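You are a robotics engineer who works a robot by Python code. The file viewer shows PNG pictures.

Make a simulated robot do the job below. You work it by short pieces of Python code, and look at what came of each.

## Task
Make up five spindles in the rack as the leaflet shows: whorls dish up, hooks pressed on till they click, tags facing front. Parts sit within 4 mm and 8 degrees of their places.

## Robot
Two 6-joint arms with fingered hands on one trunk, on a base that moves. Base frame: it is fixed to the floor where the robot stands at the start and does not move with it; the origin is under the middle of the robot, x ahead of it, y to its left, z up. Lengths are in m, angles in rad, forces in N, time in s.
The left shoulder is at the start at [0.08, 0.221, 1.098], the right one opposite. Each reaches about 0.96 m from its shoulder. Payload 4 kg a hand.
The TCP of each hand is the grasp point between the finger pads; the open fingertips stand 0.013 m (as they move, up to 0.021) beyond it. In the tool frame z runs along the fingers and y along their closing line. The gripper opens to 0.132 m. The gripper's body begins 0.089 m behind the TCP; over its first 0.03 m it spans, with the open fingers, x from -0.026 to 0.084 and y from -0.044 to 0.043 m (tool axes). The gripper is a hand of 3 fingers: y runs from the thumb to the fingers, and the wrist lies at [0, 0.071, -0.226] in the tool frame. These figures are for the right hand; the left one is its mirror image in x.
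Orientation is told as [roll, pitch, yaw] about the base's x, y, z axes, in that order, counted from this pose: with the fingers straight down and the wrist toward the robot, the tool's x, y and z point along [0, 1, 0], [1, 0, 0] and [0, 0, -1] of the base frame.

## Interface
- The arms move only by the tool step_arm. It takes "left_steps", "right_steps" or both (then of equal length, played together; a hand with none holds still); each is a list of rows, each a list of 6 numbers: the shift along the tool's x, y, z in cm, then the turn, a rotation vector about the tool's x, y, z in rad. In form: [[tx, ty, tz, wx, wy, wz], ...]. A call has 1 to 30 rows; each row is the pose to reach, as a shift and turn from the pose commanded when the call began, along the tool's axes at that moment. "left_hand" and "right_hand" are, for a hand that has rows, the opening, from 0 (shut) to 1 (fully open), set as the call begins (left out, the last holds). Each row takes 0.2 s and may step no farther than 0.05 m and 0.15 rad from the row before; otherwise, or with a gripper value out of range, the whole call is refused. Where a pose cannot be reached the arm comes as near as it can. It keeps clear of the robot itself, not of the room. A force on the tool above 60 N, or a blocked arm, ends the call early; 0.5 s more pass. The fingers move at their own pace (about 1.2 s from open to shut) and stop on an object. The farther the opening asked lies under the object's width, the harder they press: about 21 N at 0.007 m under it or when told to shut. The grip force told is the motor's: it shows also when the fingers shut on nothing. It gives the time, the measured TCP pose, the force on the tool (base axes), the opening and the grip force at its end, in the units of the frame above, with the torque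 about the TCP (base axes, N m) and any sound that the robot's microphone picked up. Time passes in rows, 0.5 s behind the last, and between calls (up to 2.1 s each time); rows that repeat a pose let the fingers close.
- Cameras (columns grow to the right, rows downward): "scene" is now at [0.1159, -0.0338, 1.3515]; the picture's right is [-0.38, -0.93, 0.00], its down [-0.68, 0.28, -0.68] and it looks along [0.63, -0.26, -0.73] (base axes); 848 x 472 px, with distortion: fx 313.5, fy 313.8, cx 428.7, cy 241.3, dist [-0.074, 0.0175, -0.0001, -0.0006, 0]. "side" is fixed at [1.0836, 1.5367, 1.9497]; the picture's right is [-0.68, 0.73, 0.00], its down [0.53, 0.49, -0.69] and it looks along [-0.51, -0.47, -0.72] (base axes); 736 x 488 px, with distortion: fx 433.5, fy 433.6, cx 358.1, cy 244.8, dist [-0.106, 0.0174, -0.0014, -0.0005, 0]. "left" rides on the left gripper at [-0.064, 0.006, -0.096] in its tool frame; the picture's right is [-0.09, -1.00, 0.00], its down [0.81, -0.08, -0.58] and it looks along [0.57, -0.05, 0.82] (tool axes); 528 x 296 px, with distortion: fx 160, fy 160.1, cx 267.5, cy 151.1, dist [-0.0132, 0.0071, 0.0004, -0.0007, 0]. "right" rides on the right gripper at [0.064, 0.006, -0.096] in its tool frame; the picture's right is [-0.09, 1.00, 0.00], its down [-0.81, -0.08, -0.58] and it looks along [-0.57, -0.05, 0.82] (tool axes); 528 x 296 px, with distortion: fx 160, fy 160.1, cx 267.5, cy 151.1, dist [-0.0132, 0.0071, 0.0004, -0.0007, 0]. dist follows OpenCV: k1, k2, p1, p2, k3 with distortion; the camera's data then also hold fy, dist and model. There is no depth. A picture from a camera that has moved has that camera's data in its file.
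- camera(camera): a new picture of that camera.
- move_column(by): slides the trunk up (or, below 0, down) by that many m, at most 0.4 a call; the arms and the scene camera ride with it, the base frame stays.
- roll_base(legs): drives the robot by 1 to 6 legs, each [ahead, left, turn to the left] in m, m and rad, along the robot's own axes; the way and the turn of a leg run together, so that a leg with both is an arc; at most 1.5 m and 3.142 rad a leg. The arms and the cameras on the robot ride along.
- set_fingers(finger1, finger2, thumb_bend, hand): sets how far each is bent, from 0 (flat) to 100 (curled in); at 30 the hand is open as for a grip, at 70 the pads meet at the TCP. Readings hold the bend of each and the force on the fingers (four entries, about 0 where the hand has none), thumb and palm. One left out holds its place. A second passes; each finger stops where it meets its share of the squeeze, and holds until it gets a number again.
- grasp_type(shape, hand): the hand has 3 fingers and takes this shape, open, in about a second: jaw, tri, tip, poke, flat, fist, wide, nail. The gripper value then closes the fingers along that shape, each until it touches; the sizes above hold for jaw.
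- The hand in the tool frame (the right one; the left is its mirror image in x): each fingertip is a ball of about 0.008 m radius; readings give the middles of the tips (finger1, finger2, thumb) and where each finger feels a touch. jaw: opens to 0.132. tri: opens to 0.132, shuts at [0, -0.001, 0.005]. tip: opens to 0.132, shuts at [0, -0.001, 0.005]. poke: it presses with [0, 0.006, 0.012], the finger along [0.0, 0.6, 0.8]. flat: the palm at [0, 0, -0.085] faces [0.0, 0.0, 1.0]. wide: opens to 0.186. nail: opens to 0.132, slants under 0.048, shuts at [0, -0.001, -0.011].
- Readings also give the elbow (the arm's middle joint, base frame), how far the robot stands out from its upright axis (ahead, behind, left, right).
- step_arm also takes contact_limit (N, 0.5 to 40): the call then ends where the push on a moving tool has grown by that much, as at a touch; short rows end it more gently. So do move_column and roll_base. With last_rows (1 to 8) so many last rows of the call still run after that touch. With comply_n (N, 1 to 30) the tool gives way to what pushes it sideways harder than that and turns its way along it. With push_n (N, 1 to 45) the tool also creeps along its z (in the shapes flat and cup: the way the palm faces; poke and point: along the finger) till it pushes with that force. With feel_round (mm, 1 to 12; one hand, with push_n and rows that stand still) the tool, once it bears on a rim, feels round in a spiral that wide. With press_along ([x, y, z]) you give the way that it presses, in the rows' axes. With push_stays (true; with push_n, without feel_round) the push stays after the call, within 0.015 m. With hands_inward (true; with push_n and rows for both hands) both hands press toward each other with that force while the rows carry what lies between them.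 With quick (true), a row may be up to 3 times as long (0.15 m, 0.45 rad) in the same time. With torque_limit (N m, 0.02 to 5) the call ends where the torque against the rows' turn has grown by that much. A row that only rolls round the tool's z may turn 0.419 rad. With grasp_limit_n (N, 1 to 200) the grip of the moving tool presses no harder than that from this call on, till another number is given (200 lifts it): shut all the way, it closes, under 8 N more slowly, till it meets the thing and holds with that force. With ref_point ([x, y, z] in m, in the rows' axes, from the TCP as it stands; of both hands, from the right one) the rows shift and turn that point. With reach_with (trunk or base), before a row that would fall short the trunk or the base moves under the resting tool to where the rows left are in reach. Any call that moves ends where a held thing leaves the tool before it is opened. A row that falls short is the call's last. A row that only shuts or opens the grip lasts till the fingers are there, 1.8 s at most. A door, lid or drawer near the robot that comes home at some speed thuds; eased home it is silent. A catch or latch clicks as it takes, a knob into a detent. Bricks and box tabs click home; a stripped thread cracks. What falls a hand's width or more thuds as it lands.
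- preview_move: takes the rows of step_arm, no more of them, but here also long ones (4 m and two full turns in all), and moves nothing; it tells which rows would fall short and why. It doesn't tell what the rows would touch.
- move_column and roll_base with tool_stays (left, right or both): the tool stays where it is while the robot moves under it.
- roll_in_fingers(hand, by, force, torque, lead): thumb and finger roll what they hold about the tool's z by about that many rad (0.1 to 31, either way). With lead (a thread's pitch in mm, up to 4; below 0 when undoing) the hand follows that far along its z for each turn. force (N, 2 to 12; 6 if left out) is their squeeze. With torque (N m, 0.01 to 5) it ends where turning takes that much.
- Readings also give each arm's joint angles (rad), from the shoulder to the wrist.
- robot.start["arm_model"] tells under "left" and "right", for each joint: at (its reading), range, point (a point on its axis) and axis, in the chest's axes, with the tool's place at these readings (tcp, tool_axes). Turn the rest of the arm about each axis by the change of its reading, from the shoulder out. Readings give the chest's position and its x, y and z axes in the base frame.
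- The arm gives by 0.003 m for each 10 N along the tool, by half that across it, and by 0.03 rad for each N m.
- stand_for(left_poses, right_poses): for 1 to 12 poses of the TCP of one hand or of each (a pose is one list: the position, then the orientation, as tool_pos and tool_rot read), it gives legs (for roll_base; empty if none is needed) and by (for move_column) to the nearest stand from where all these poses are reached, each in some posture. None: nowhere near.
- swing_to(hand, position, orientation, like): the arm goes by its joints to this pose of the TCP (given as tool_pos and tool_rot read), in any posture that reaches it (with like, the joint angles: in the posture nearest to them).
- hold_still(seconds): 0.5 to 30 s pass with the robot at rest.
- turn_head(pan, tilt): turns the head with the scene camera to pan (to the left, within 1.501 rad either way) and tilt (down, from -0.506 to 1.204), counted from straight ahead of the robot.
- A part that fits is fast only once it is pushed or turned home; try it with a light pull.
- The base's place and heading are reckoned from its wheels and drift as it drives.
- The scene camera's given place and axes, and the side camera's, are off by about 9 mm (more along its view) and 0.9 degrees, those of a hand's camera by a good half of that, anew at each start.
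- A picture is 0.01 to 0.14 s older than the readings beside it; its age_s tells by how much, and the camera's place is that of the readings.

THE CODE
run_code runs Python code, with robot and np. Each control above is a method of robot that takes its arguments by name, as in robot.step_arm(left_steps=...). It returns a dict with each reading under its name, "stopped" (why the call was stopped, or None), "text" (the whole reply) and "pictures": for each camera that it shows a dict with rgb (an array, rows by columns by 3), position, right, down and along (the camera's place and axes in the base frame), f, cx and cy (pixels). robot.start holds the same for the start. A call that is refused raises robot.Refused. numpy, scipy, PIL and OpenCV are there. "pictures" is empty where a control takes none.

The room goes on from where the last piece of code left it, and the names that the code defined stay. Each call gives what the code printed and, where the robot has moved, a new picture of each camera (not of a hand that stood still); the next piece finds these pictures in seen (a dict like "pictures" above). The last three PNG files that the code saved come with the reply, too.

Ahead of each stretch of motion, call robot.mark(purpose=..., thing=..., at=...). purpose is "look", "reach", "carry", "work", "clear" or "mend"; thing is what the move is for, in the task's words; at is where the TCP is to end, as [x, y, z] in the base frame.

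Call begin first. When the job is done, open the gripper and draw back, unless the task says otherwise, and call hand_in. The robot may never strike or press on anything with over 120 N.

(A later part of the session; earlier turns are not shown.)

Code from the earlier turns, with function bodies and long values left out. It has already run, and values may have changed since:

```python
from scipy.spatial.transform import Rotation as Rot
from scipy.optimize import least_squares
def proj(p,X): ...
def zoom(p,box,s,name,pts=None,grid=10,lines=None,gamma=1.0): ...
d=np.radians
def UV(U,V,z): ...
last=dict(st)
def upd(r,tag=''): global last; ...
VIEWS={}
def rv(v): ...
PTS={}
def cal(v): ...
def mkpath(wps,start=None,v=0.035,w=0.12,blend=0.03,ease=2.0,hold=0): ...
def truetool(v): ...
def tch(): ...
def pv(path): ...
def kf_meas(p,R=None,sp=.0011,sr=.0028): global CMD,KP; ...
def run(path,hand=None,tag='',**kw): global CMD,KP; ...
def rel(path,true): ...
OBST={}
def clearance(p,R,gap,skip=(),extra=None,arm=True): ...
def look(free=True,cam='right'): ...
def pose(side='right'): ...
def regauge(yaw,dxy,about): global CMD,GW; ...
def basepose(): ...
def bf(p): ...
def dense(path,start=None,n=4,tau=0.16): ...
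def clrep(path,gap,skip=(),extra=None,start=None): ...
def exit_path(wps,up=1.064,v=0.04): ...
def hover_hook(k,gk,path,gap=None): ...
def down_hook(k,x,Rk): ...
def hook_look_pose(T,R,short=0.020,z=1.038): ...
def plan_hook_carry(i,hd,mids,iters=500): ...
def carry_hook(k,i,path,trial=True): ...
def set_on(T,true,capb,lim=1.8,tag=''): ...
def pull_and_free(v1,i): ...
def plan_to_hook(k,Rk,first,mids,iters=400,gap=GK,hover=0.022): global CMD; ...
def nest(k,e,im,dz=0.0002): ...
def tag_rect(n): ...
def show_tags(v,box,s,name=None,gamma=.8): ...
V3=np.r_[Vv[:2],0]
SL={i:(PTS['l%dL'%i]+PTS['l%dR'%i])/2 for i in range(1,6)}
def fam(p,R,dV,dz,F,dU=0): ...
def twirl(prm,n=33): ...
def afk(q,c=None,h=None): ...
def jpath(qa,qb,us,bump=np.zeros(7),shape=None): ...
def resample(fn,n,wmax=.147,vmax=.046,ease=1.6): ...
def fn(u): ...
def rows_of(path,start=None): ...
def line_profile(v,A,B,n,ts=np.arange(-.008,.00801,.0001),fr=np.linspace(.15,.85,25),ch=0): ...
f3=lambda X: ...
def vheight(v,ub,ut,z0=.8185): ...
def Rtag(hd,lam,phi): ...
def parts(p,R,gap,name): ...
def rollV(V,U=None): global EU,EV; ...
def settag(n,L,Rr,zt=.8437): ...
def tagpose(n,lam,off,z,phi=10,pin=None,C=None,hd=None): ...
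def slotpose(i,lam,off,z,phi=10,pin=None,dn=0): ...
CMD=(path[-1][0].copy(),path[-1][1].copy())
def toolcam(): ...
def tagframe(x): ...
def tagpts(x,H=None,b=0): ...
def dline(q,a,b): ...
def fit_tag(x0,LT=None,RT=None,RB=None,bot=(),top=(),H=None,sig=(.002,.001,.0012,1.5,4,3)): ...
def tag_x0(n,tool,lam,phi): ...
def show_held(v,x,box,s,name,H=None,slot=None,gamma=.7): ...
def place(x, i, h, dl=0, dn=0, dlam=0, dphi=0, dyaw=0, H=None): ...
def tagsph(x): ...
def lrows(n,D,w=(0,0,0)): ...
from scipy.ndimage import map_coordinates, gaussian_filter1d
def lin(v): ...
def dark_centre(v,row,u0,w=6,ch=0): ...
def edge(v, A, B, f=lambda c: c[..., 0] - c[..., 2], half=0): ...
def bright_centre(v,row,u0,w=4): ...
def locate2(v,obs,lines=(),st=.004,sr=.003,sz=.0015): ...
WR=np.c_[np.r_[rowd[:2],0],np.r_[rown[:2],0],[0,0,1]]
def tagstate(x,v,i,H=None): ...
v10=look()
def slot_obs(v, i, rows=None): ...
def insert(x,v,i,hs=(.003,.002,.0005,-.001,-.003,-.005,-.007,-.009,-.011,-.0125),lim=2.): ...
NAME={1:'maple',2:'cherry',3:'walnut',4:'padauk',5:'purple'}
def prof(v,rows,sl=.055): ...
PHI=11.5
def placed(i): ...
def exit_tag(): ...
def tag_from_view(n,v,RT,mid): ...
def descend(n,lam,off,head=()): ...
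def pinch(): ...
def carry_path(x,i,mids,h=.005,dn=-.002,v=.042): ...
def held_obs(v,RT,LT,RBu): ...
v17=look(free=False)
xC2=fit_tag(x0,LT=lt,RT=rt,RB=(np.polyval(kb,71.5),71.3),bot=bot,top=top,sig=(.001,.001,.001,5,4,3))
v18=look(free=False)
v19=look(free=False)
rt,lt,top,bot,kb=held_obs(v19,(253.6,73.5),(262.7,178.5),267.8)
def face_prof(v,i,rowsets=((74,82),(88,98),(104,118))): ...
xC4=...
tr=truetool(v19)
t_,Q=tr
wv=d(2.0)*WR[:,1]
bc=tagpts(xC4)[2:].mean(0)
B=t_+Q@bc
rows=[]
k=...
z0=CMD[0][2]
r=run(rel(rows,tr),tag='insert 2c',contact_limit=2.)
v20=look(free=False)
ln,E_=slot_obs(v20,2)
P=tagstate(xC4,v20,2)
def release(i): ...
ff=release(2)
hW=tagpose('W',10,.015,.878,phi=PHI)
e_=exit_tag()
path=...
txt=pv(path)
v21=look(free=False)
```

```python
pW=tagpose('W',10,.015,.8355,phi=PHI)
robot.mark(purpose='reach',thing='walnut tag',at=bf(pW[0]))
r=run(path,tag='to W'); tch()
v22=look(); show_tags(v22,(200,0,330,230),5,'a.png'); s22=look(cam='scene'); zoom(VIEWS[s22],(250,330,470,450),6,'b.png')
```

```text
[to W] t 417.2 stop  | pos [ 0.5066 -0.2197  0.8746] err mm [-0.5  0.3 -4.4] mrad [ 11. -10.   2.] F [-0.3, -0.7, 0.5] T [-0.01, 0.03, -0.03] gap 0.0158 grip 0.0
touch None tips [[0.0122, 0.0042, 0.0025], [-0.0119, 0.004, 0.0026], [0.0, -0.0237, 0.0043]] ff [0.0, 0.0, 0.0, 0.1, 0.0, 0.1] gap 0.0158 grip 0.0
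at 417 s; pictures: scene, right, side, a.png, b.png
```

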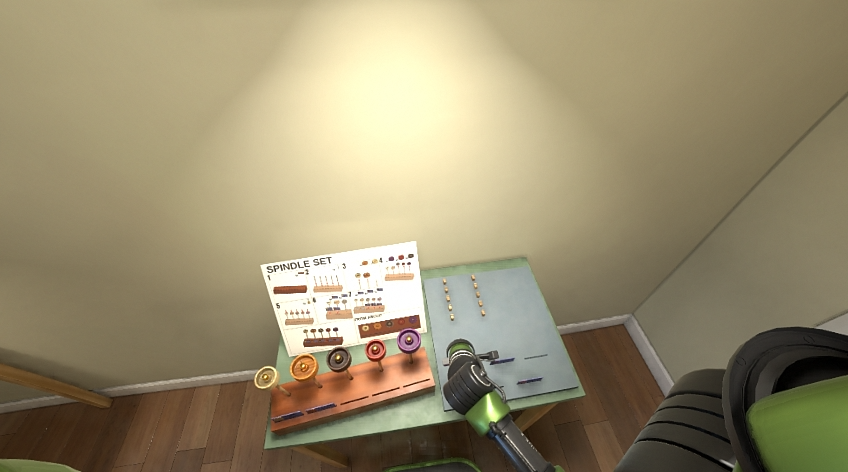

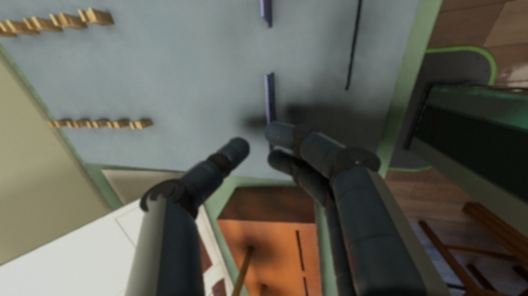

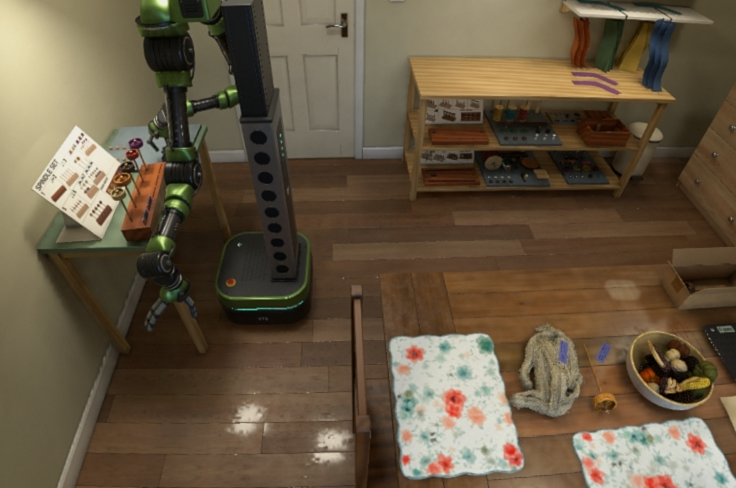

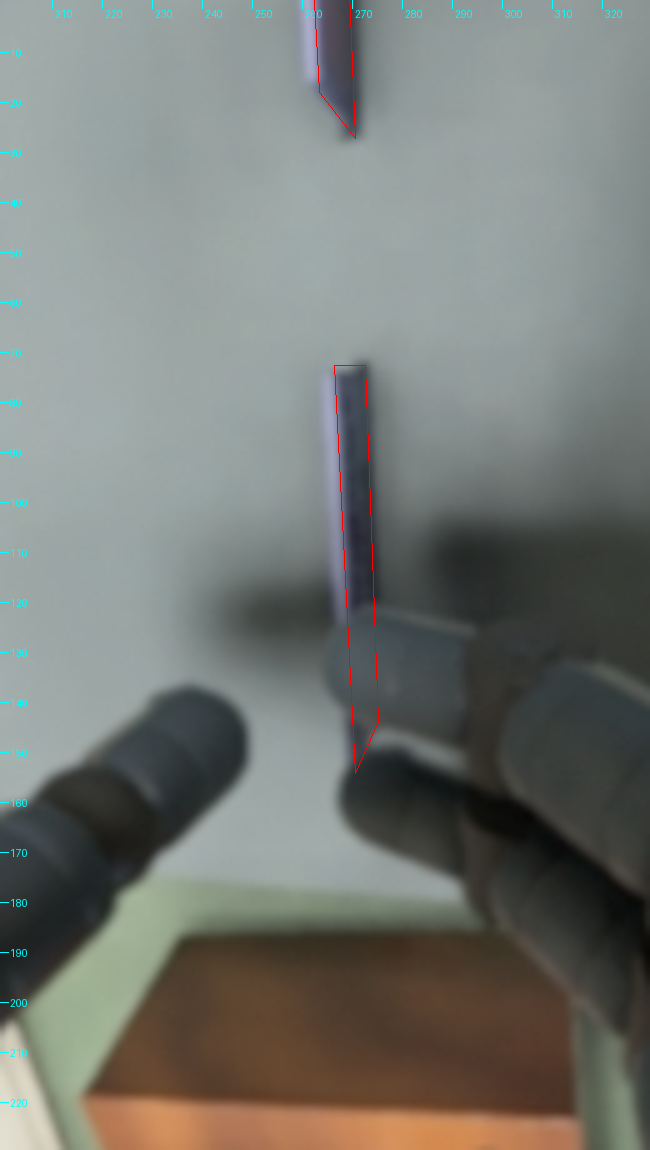

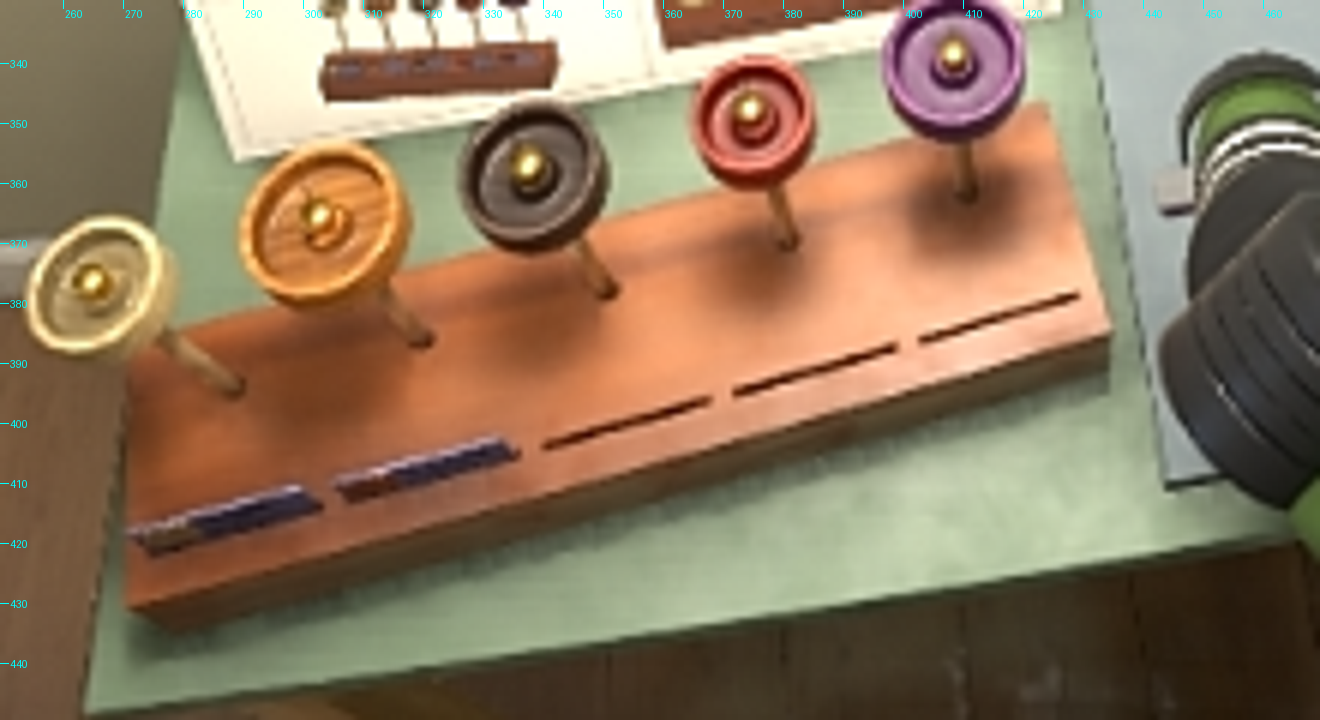

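```python
KP=np.diag([.004]*3+[.015]*3)**2; c_=CMD; p,R=pose(); kf_meas(p,R); v23=look()
print(np.round(1000*(CMD[0]-c_[0]),1),np.round(1000*Rot.from_matrix(CMD[1]@c_[1].T).as_rotvec(),1),'vs reading',np.round(1000*(p-CMD[0]),1),np.round(1000*Rot.from_matrix(R@CMD[1].T).as_rotvec(),1))
zoom(VIEWS[v23],(205,170,330,296),8,'a.png',gamma=.8,pts=[proj(cal(v23),PTS[k]) for k in ('rBR','rFR','l5R','l5L','l4R','h5','h4')])
show_tags(v23,(240,0,300,170),6,'b.png')
```

```text
[ 0.   0.5 -0.9] [ 8.2 -8.   1.9] vs reading [-0.3 -0.4  0.1] [ 0.5 -0.4 -0. ]
at 417 s; pictures: a.png, b.png
```

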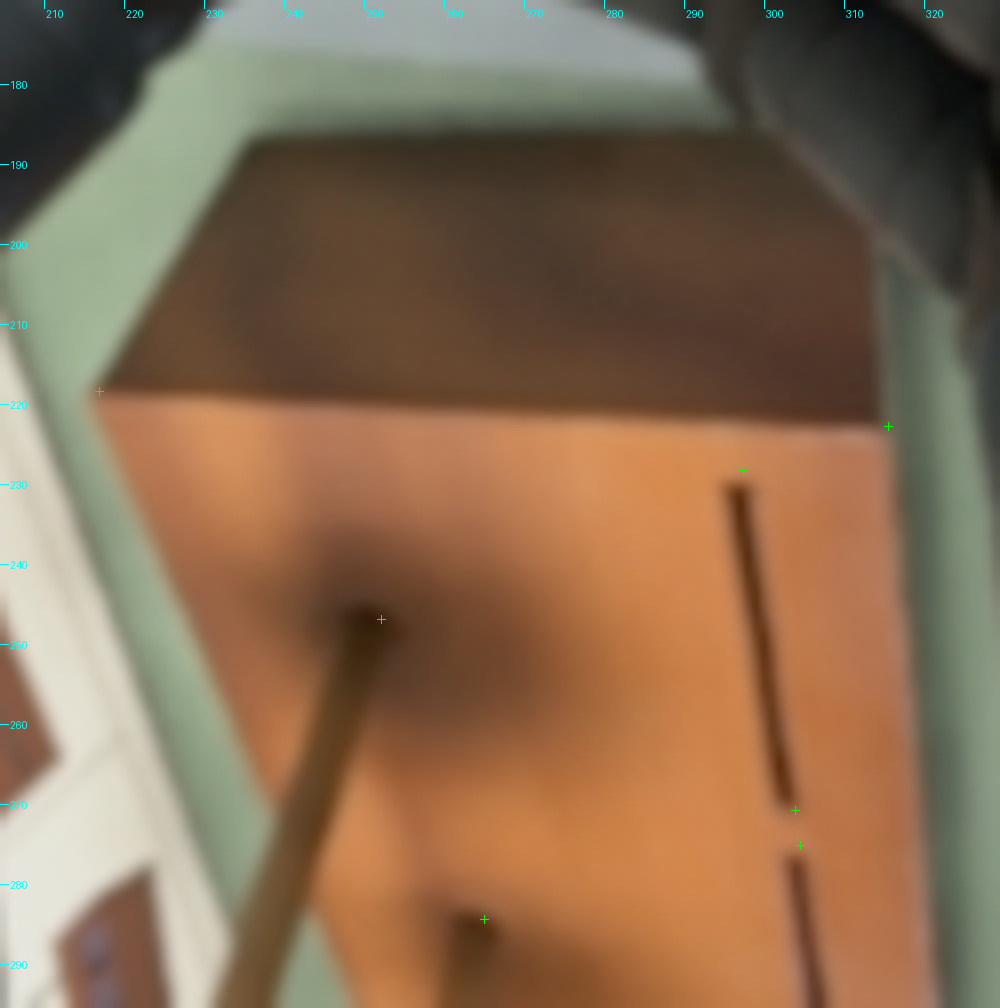

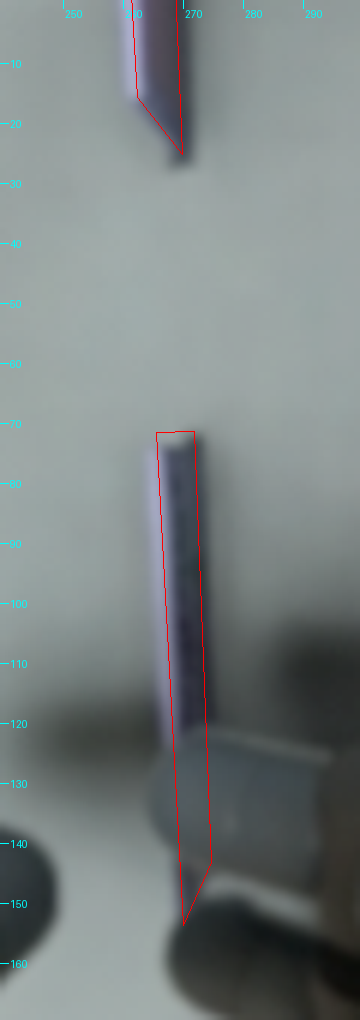

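```python
locate2(v23,{'rBR':((215.7,218.6),.7),'rFR':((315.3,222.8),.7),'l5R':((296.6,229.5),(.4,.6)),'l5L':((302.7,270.7),(.4,.7)),'l4R':((303.6,275.8),(.4,.7)),'h5':((251,247.5),1.),'h4':((263.8,285),1.)},[],st=.002,sr=.002,sz=.001)
tag_from_view('W',v23,(265.4,73.6),(bright_centre(v23,112,267)[0],112))
t_,Q=truetool(v23); regauge(0,t_-CMD[0],CMD[0]); CMD=(t_,Q)
path,pW=descend('W',10,.015); path=[((CMD[0]*2+path[0][0])/3+[0,0,.001],CMD[1])]+path; print([f3(a[0]).tolist() for a in path],pv(path))
robot.mark(purpose='reach',thing='walnut tag',at=bf(pW[0]))
r=run(path,tag='down W'); tch()
v24=look(); show_tags(v24,(200,40,340,210),6,'a.png')
```

```text
res [0.4, 0.2, -1.0, 0.6, -0.5, -1.3, 0.8, 0.9, 0.1, -0.3, 0.2, -0.2, 0.4, -0.2] true-cmd (l,n,z) mm [ 0.  -0.9 -0.6] mrad [ 0.1 -0.2  0.9]
W moved mm [-0.5  1.1] dir -0.6
GW yaw mrad 0.0 shift at TCP mm [-0.3  0.8  0. ]
[[0.512, 0.204, 0.872], [0.51, 0.204, 0.865], [0.51, 0.204, 0.855], [0.511, 0.204, 0.846], [0.512, 0.204, 0.84], [0.514, 0.204, 0.837], [0.514, 0.204, 0.837]] every row is in reach
[down W] t 418.9 stop  | pos [ 0.5085 -0.2192  0.8355] err mm [ 1.  -0.3 -1. ] mrad [-1.  3.  1.] F [-0.6, -0.3, 0.2] T [0.02, 0.0, 0.01] gap 0.0158 grip 0.0
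touch None tips [[0.0122, 0.0042, 0.0025], [-0.0119, 0.004, 0.0026], [0.0, -0.0237, 0.0043]] ff [0.0, 0.0, 0.0, 0.0, 0.0, 0.0] gap 0.0158 grip 0.0
at 419 s; pictures: scene, right, side, a.png
```

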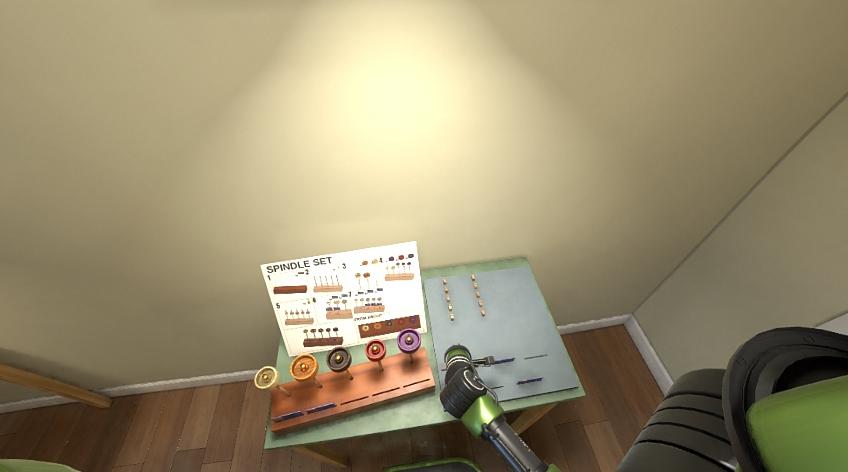

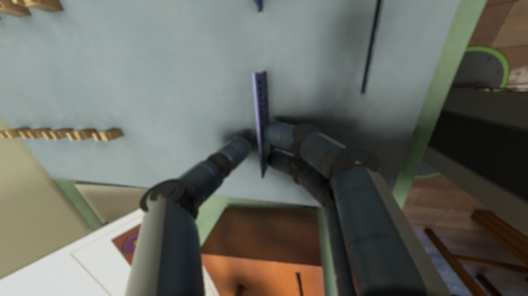

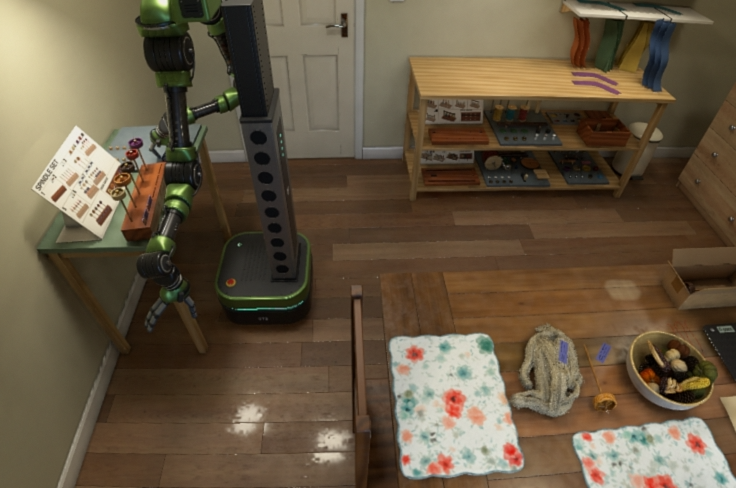

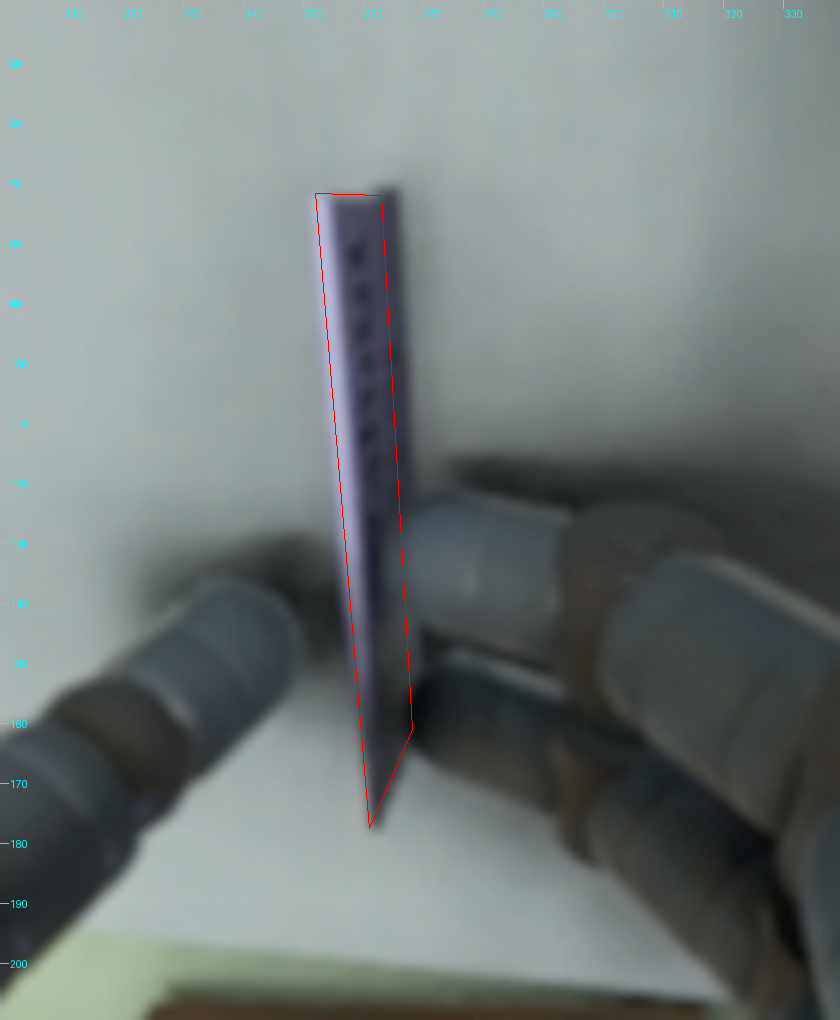

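```python
xW0=tag_x0('W',VIEWS[v24]['tool'],10.5,11.9); xW0[1]=-.0054; xW0[0]-=.0004; print(xW0)
OBST.pop('tW'); ex=tagsph(xW0); mids=[(UV(.485,.215,.905),Rtag(-43,10,12)),(UV(.458,.29,.907),Rtag(-40,10,12))]
path=carry_path(xW0,3,mids,h=.004,dn=0); c=clrep(path,.016,extra=ex); txt=pv(path); print(txt)
assert 'every' in txt and c[:-4].min()>.008
ff=pinch(); v25=look(free=False)
assert min(ff[0],ff[1])>.8 and ff[4]>3
robot.mark(purpose='carry',thing='walnut tag',at=bf(place(xW0,3,-.009)[0]))
r=run(path,tag='carry W'); tch()
v26=look(); zoom(VIEWS[v26],(170,0,320,296),4,'a.png',gamma=.7,pts=[proj(cal(v26),PTS[k]) for k in ('l3R','l4L','h4','h3','rFL')]); zoom(VIEWS[v26],(240,45,290,195),8,'b.png',gamma=.6)
```

```text
[ 0.0163 -0.0054 -0.0036 10.5    11.9     0.    ]
33tP 33tP 33tP 33tP 33tP 34tP 20rack 13rack 14rack 13rack 12rack 10rack 10rack 7rack 4rack 2rack 2rack | margin 0.43 elbow -0.095 rows 17
every row is in reach
[74.0, 73.0, 69.0] [-0.15, 0.1, 0.15]
touch [[0.0116, -0.0053, 0.001], [-0.0119, -0.004, 0.0015], [-0.0001, -0.0052, 0.0038]] tips [[0.012, 0.0014, 0.0003], [-0.0127, 0.0021, 0.0017], [0.0001, -0.0117, 0.005]] ff [2.4, 2.4, 0.1, 0.1, 5.2, 0.0] gap 0.0036 grip 4.9
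[carry W] t 424.0 stop  | pos [0.683  0.0383 0.8938] err mm [ 1.  -0.7  0.7] mrad [ 1.  6. -2.] F [0.6, 0.6, -0.7] T [0.01, -0.02, 0.01] gap 0.0034 grip 7.1
touch [[0.0122, -0.0044, 0.0034], [-0.0106, -0.0045, 0.002], [-0.0003, -0.005, 0.0025]] tips [[0.0117, 0.0013, 0.0015], [-0.0127, 0.0021, 0.0017], [0.0003, -0.0123, 0.0037]] ff [3.4, 3.6, 0.1, 0.0, 7.2, 0.0] gap 0.0034 grip 7.1
at 424 s; pictures: scene, right, side, a.png, b.png
```

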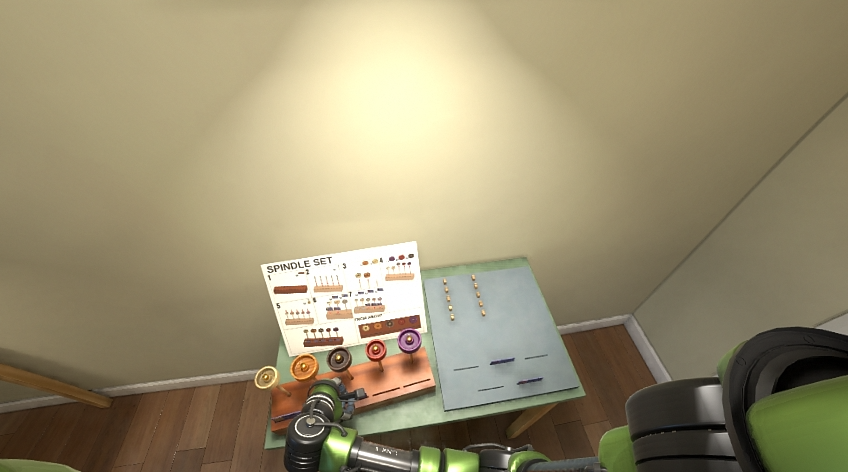

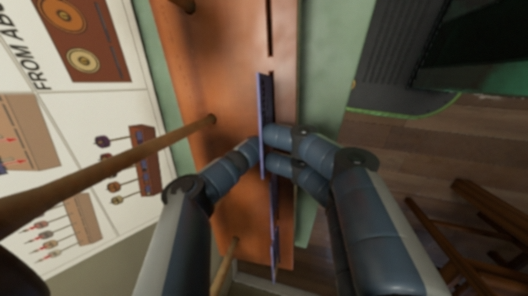

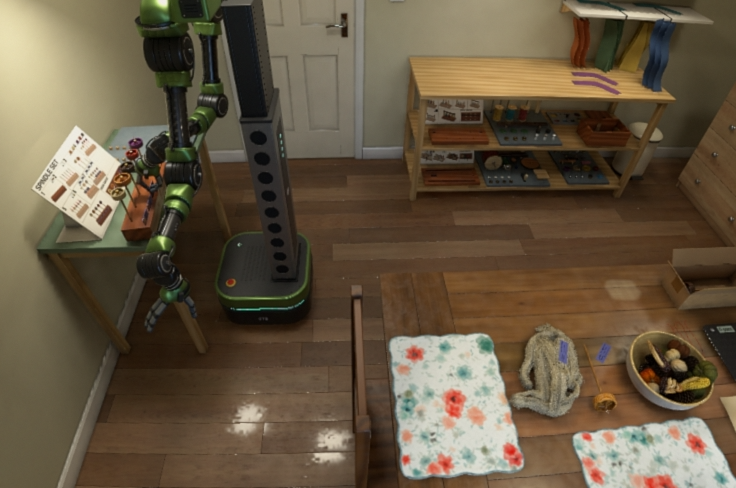

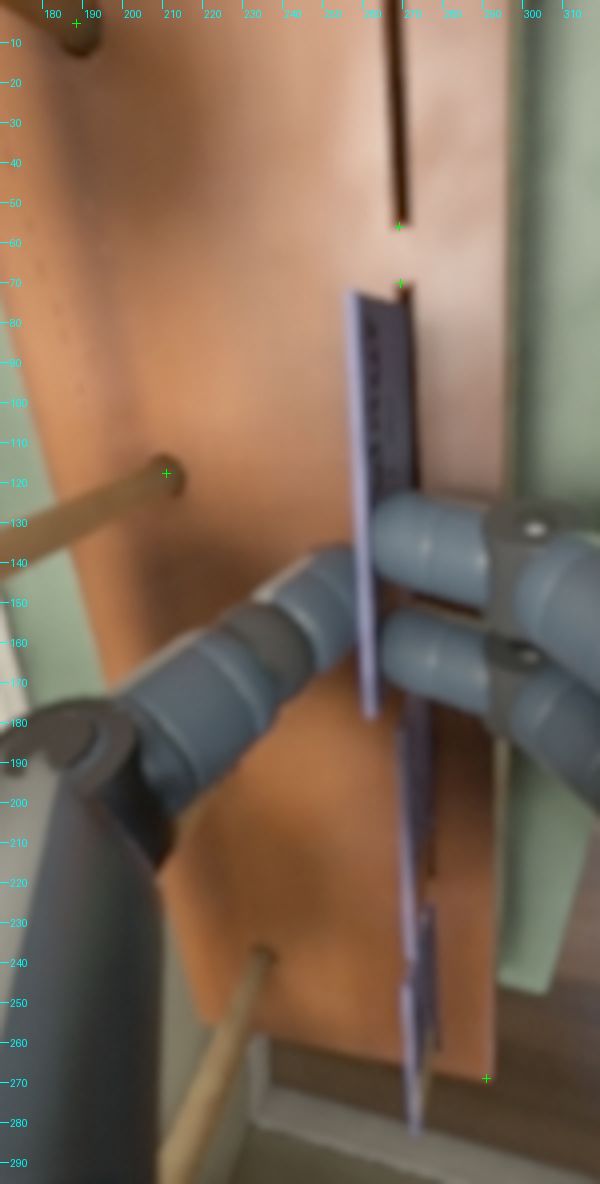

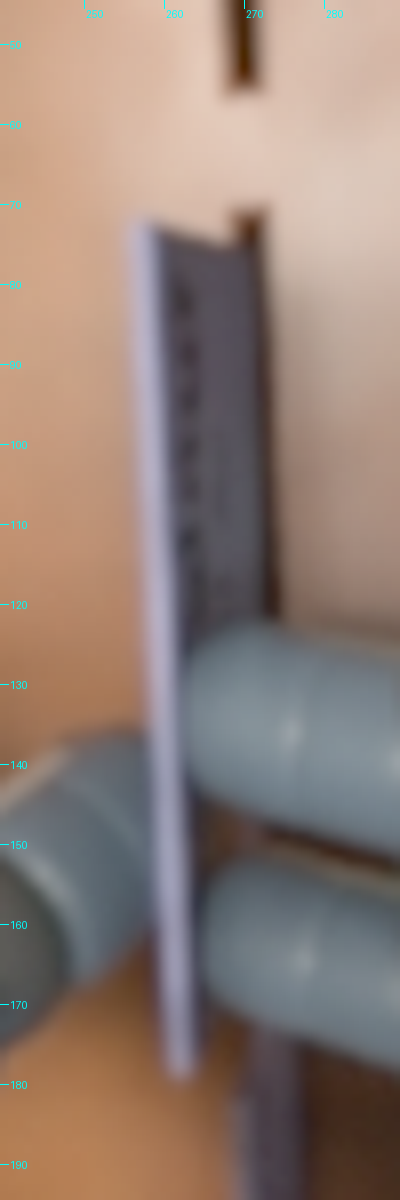

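```python
from scipy.special import ndtr
def lower_edge(v,k,rowsets,hw=None,guess=1.):
    I=lin(v); out=[]
    for rows in rowsets:
        uu=np.arange(-4,5.6,.5)+max(0,guess-1); P=np.array([[map_coordinates(I[...,c],[np.full_like(uu,row),np.polyval(k,row)+uu],order=3) for c in range(3)] for row in range(*rows)]).mean(0)
        rm=(rows[0]+rows[1]-1)/2; h_=(hw or 2.25)*(1-(rm-48)*.0022)
        def f(y):
            e,sg=y[:2]; F_,Rk,Rs=y[2:5,None],y[5:8,None],y[8]; a=ndtr((e-uu)/sg); b=ndtr((uu-max(h_,e))/sg); S_=np.array([.12,.05,.01])[:,None]
            return np.r_[((F_*a+Rk*b*(1+Rs*(uu-3))+S_*np.clip(1-a-b,0,1))-P).ravel()/.004,(sg-.95)/.05,Rs/.05]
        s=least_squares(f,np.r_[guess,1.,P[:,0],P[:,-1],0]); out.append((round(s.x[0],2),rm,round(np.sqrt(2*s.cost/len(s.fun)),1)))
    return out
def slotline(v,i):
    ln_,E2=slot_obs(v,i); return np.polyfit([a[1] for a in ln_],[a[0] for a in ln_],1)
RS=((80,88),(88,96),(96,104),(104,112),(112,119))
for v,i,nm in ((v10,1,'M hover h3.8'),(v17,2,'C 1st stop'),(v18,2,'C back rim'),(v19,2,'C went in'),(v26,3,'W now')):
    print(nm,[a[0] for a in lower_edge(v,slotline(v,i),RS)])
ln,E_=slot_obs(v26,3); print(E_)
locate2(v26,{'l4L':(tuple(E_),(.5,.3)),'l3R':((270.3,70.5),(.6,.35)),'h3':((211.5,118.5),.9),'h4':((189.5,6),1.2),'rFL':((292.7,269.5),1.2)},ln,st=.003,sr=.0025,sz=.001)
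rt,lt,top,bot,kb=held_obs(v26,(257.2,72),(262,179.3),271)
k=slotline(v26,3); bot=[(np.polyval(k,r_)+e,r_) for e,r_,_ in lower_edge(v26,k,RS)]; kb=np.polyfit([a[1] for a in bot],[a[0] for a in bot],1)
print([np.round(edge(v26,(u,68),(u,80)),2) for u in (260,262,264,266)])
xW=fit_tag(xW0,LT=lt,RT=rt,RB=(np.polyval(kb,75.6),75.6),bot=bot,top=top,sig=(.002,.002,.0012,4,4,3)); P=tagstate(xW,v26,3)
show_held(v26,xW,(240,40,290,195),7,'a.png',slot=3,gamma=.6)
```

```text
M hover h3.8 [np.float64(1.11), np.float64(1.23), np.float64(1.28), np.float64(1.4), np.float64(1.4)]
C 1st stop [np.float64(1.4), np.float64(1.36), np.float64(1.55), np.float64(1.44), np.float64(1.74)]
C back rim [np.float64(0.42), np.float64(0.57), np.float64(0.86), np.float64(0.93), np.float64(1.07)]
C went in [np.float64(1.29), np.float64(1.43), np.float64(1.44), np.float64(1.24), np.float64(1.27)]
W now [np.float64(-0.08), np.float64(-0.4), np.float64(-0.52), np.float64(-0.6), np.float64(-0.96)]
[270.2612  55.7308]
res [-0.2, 0.7, 0.5, -0.5, 0.3, -0.5, -0.2, -0.6, -0.6, -0.1, 0.6, 0.1, -0.1, -0.0, -0.3, -0.3] true-cmd (l,n,z) mm [ 0.   0.8 -0.3] mrad [-0.1 -0.1 -1.5]
RT [257.  72.] LT [262.1 178.9] top res [-0.1 -0.   0.1  0.1  0.1  0.1 -0.1 -0.1  0. ] bot [[272.3, 78.0], [272.6, 86.0], [272.9, 94.0], [273.1, 102.0], [273.5, 110.0], [273.9, 118.0]]
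[array([260.  ,  72.79]), array([262.  ,  73.31]), array([264.  ,  73.95]), array([266.  ,  74.54])]
tag in tool [16.3 -5.  -2.9] [13.5 11.9 -0.7] res [-0.1 -0.4  0.   0.3  0.1 -0.2  0.  -0.2  0.1  0.4  0.1  0.4  0.1 -0.2 -0.3 -0.3 -0.4  0.1  0.4 -0.2  2.1 -0.   0.2  0.6  0.7 -0.  -0.2]
corners LT RT RB LB (along, back, up) mm [[34.9, 1.6, 39.8], [-34.5, 0.5, 36.3], [-32.7, 0.5, 1.4], [36.7, 1.5, 4.9]]
at 424 s; pictures: a.png
```

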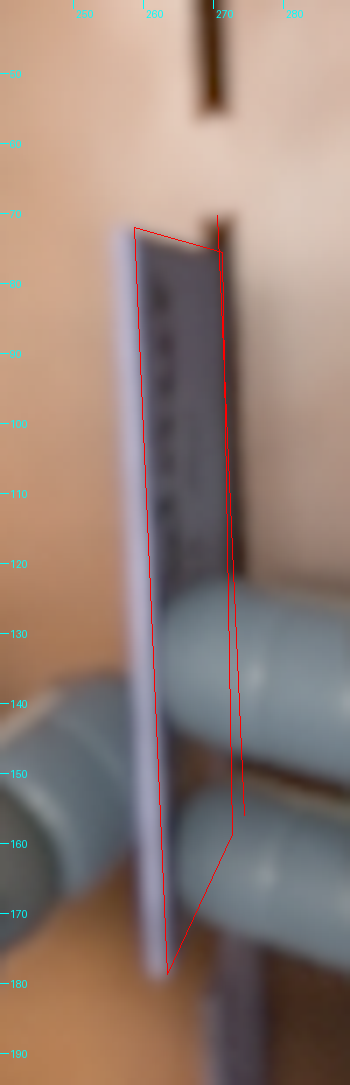

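```python
def align(x,v,i,h=.002,dn=-.00015,n=3):
    tr=truetool(v); g=place(x,i,h,dn=dn); w_=Rot.from_matrix(g[1]@tr[1].T).as_rotvec(); bc=tagpts(x)[2:].mean(0); B0=tr[0]+tr[1]@bc; B1=g[0]+g[1]@bc; rows=[]
    for k in list(np.linspace(0,1,n+1)[1:])+[1]:
        Q2=rv(k*w_)@tr[1]; rows.append((B0+(B1-B0)*k-Q2@bc,Q2))
    return rel(rows,tr)
t_,Q=truetool(v26); regauge(0,t_-CMD[0],CMD[0])
path=align(xW,v26,3); print(clearance(*path[-1],.016,skip=('rack','t2'),arm=False))
robot.mark(purpose='carry',thing='walnut tag',at=bf(place(xW,3,-.009)[0]))
r=run(path,tag='align W'); tch()
v27=look(); ln,E_=slot_obs(v27,3); print(E_); k=slotline(v27,3); print([a[0] for a in lower_edge(v27,k,RS)])
zoom(VIEWS[v27],(170,0,320,296),4,'a.png',gamma=.7,pts=[proj(cal(v27),PTS[k_]) for k_ in ('l3R','l4L','h4','h3','rFL')]); zoom(VIEWS[v27],(240,45,290,195),8,'b.png',gamma=.6)
```

```text
GW yaw mrad 0.0 shift at TCP mm [0.4 0.3 0. ]
(np.float64(0.01781492593110811), 'S3')
[align W] t 425.5 stop  | pos [0.6823 0.0375 0.8914] err mm [ 0.5 -1.2  0.1] mrad [2. 1. 1.] F [-0.7, -0.5, -0.8] T [0.03, 0.02, 0.03] gap 0.0034 grip 7.4
touch [[0.0121, -0.0039, 0.0032], [-0.0106, -0.0041, 0.0016], [0.0001, -0.0046, 0.0025]] tips [[0.0117, 0.0013, 0.0015], [-0.0127, 0.0021, 0.0017], [0.0003, -0.0123, 0.0037]] ff [3.5, 3.6, 0.0, 0.0, 7.3, 0.0] gap 0.0034 grip 7.4
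[270.7775  59.6844]
[np.float64(-0.09), np.float64(0.09), np.float64(0.33), np.float64(0.37), np.float64(0.17)]
at 425 s; pictures: scene, side, a.png, b.png
```

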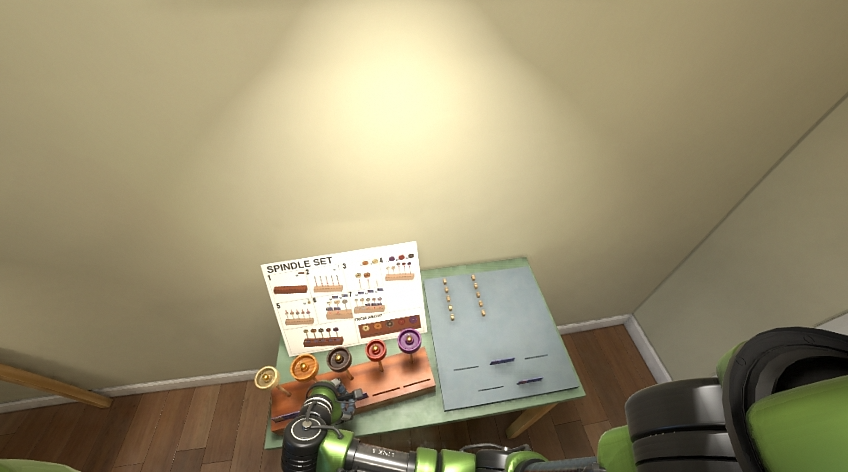

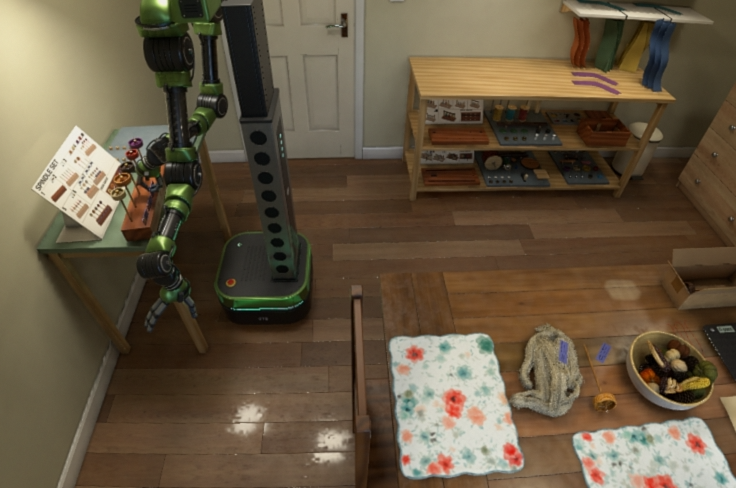

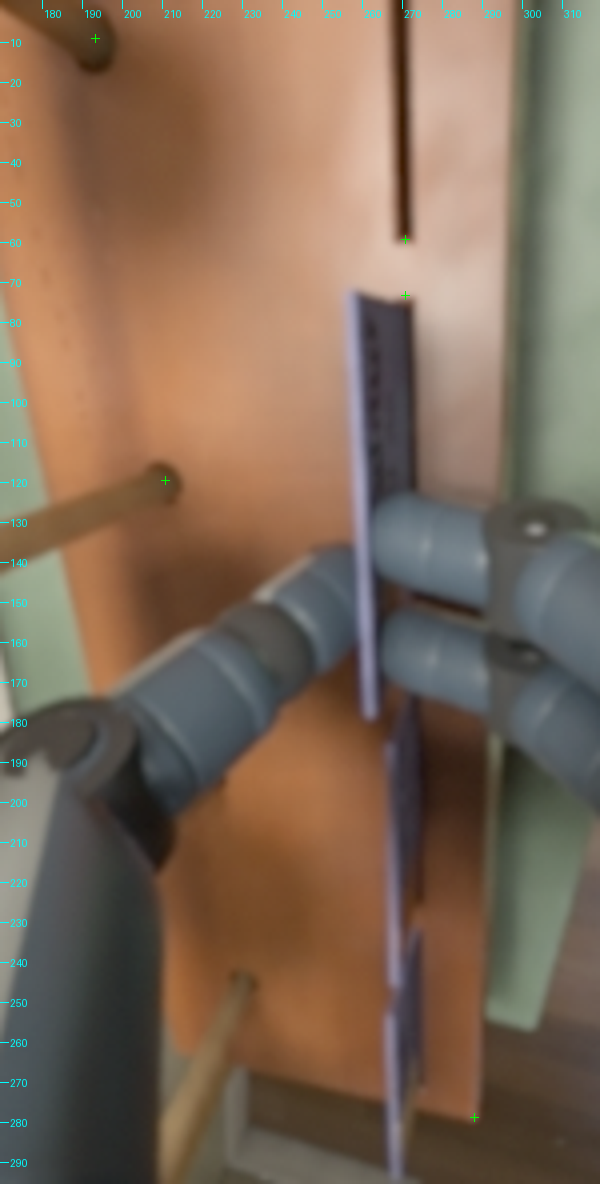

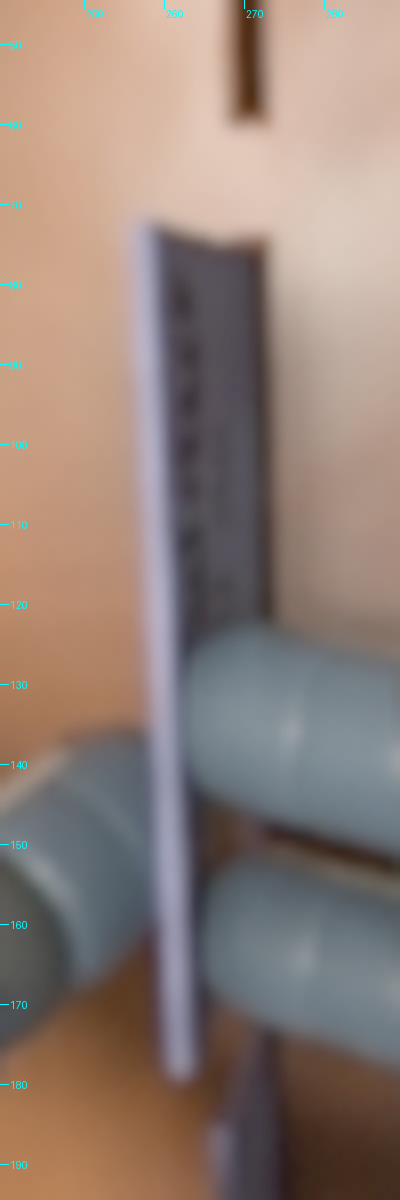

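```python
locate2(v27,{'l4L':(tuple(E_),(.5,.3)),'h3':((210.3,120.3),.9),'h4':((193,9.7),1.2),'rFL':((289.3,279.3),1.2)},ln,st=.003,sr=.0025,sz=.001)
P=tagstate(xW,v27,3); print(proj(cal(v27),PTS['l3R']))
def sink(i,dl,dn,h0,hs=None,lim=2.):
    hs=hs or [h0,h0*.6,0,-.0012,-.0028,-.0046,-.0066,-.0086,-.0104,-.012]
    p,Q=CMD; rows=[(p+WR@[dl,dn,h-h0],Q) for h in hs]; robot.mark(purpose='carry',thing=NAME[i]+' tag',at=bf(rows[-3][0]))
    r=run(rows,tag='sink %d'%i,contact_limit=lim); print('h now',round(1000*(h0+CMD[0][2]-p[2]),1),r['stopped']); tch(); return r
dl=-P[2:,0].mean()/1000; h_=P[2:,2].mean()/1000; print(dl,h_); assert abs(dl)<.0015
r=sink(3,dl,-.00065,h_)
v28=look(free=False); zoom(VIEWS[v28],(180,0,320,296),4,'a.png',gamma=.7)
```

```text
res [-0.2, 0.1, 0.5, -0.4, 0.1, -0.2, -0.8, 0.0, 0.2, 0.4, -0.1, 0.0, -0.2, -0.2] true-cmd (l,n,z) mm [-0.2  0.1 -0.4] mrad [ 0.2  0.2 -1.4]
corners LT RT RB LB (along, back, up) mm [[34.5, 0.4, 36.9], [-35.0, 0.4, 36.9], [-35.0, 0.4, 1.9], [34.5, 0.4, 1.9]]
[270.7878  73.7405]
0.00023016048959479462 0.001868290451932042
[sink 3] t 428.1 stop stopped in row 10 (right hand): the force on the tool change | pos [0.6823 0.0384 0.8806] err mm [ 0.6 -0.6  3.2] mrad [2. 0. 1.] F [-0.3, 0.0, 1.8] T [-0.02, 0.02, -0.01] gap 0.0034 grip 7.7
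h now -8.8 stopped in row 10 (right hand): the force on the tool changed by as much as was asked; the commanded pose now lies on the row's line, as far along as the tool got
touch [[0.0118, -0.0039, 0.0032], [-0.0118, -0.0038, 0.0018], [-0.0007, -0.0061, 0.0026]] tips [[0.0117, 0.0013, 0.0015], [-0.0127, 0.0021, 0.0017], [0.0003, -0.0123, 0.0037]] ff [3.6, 4.2, 0.0, 0.1, 7.3, 0.1] gap 0.0034 grip 7.7
at 428 s; pictures: scene, right, side, a.png
```

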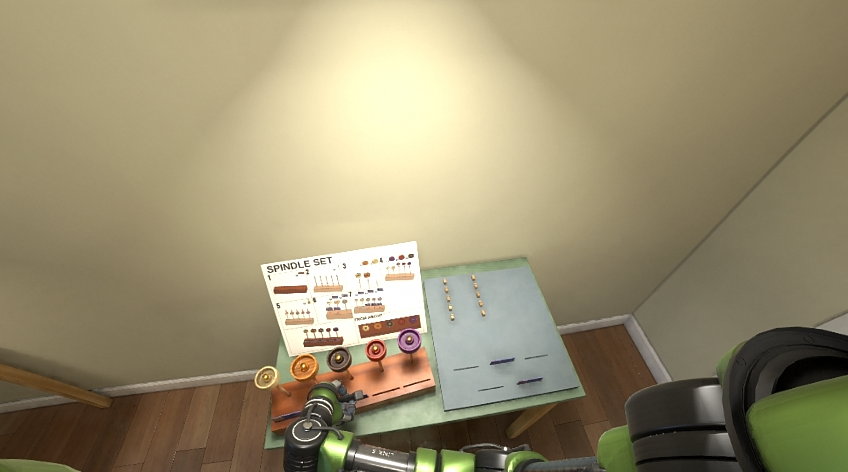

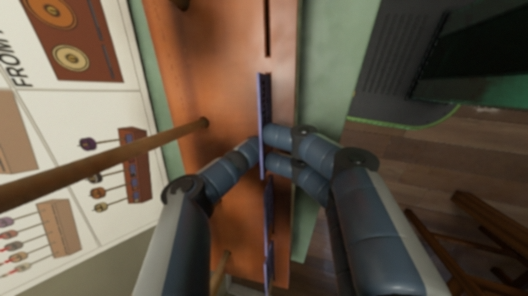

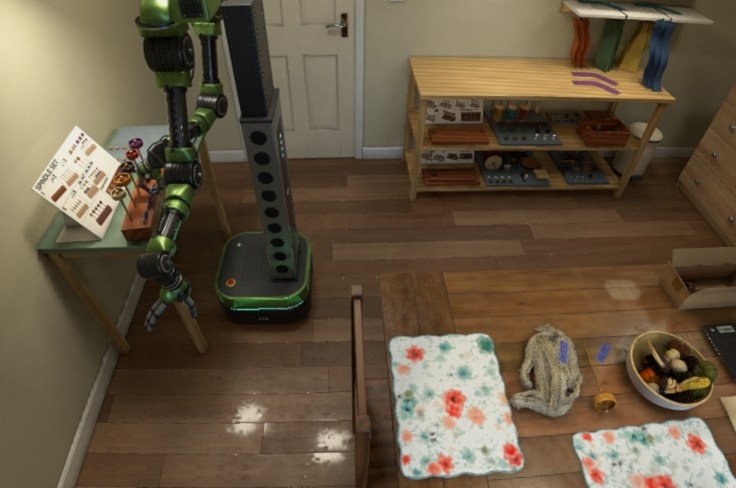

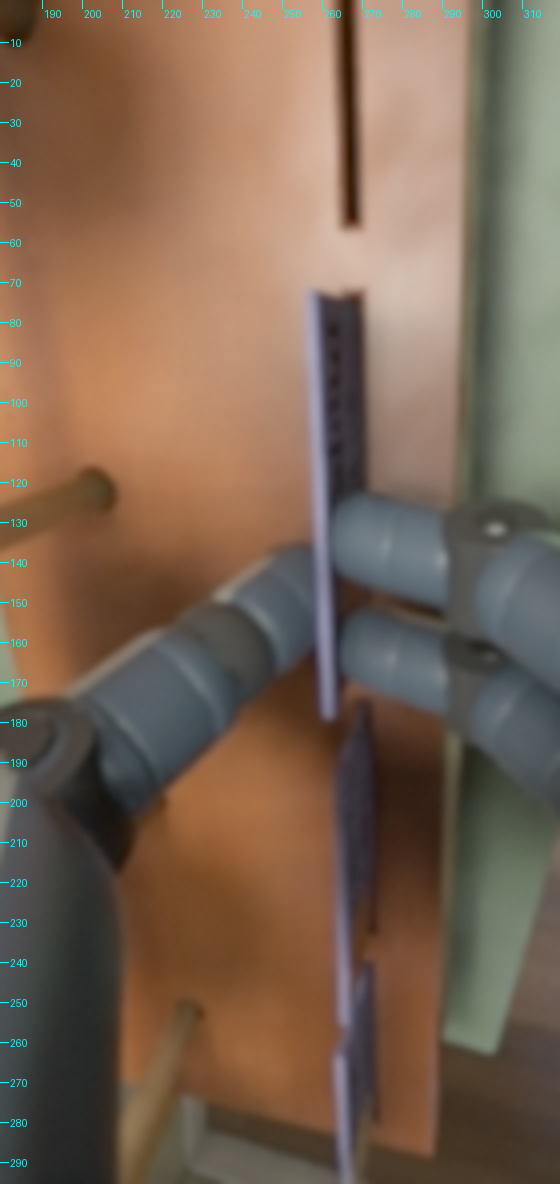

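```python
ff=release(3); assert max(ff)<.6
v29=look(free=False)
hR=tagpose('R',12,.015,.880,phi=PHI); pR=tagpose('R',12,.015,.8355,phi=PHI); b0,_=basepose(); V1=.25; dV=V1-b0@V3
print([round(float(fam(*q_,V1-.476,0,'B')),2) for q_ in (hR,pR,slotpose(4,12,.015,.885,phi=PHI),tagpose('P',11,.015,.88,phi=PHI),slotpose(5,11,.015,.885,phi=PHI))])
e_=exit_tag()
path=e_+mkpath([(UV(.432,.42,.915),Rtag(-37,12,14)),(UV(.447,.24,.905),Rtag(-42,12,12)),(hR[0]-dV*V3,hR[1])],start=e_[-1],v=.045,w=.1,blend=.06,ease=2.)
c=clrep(path,.02); txt=pv(path); print(txt); assert 'every' in txt and c[5:].min()>.008
robot.mark(purpose='reach',thing='padauk tag',at=bf(pR[0]))
r=run(path,tag='to R')
if not r['stopped']: r=rollV(V1); print(f3(CMD[0]),f3(hR[0]))
v30=look(); show_tags(v30,(190,20,330,296),4,'a.png'); s30=look(cam='scene'); zoom(VIEWS[s30],(220,330,440,450),6,'b.png')
```

```text
[72.0, 72.0, 61.0] [-0.11, -0.1, 0.11]
touch None tips [[0.0119, 0.0048, 0.0032], [-0.0119, 0.0038, 0.0034], [0.0, -0.0235, 0.0042]] ff [0.0, 0.0, 0.0, 0.0, 0.0, 0.1] gap 0.0153 grip 0.2
[0.35, 0.46, 0.61, 0.43, 0.68]
-3rack -1rack 2t3 4t3 8t3 11t3 14t3 17t3 28wR 29wR 30wP 31wP 38rack 61rack 58tP 55tP | margin 0.35 elbow -0.085 rows 16
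every row is in reach
[to R] t 433.5 stop  | pos [ 0.409  -0.2282  0.8813] err mm [-0.5  1.1  0.3] mrad [-3. -8. -0.] F [-0.3, -0.5, -0.3] T [0.0, 0.0, 0.01] gap 0.0158 grip 0.1
roll None t 435.4 [0.2653, 0.0903, -0.776] UV [0.1238 0.2519] tool vs cmd [ 1.4  1.  -0.1] [ 2.  1. -1.]
[0.453 0.043 0.881] [0.452 0.039 0.881]
at 435 s; pictures: scene, right, left, side, a.png, b.png
```

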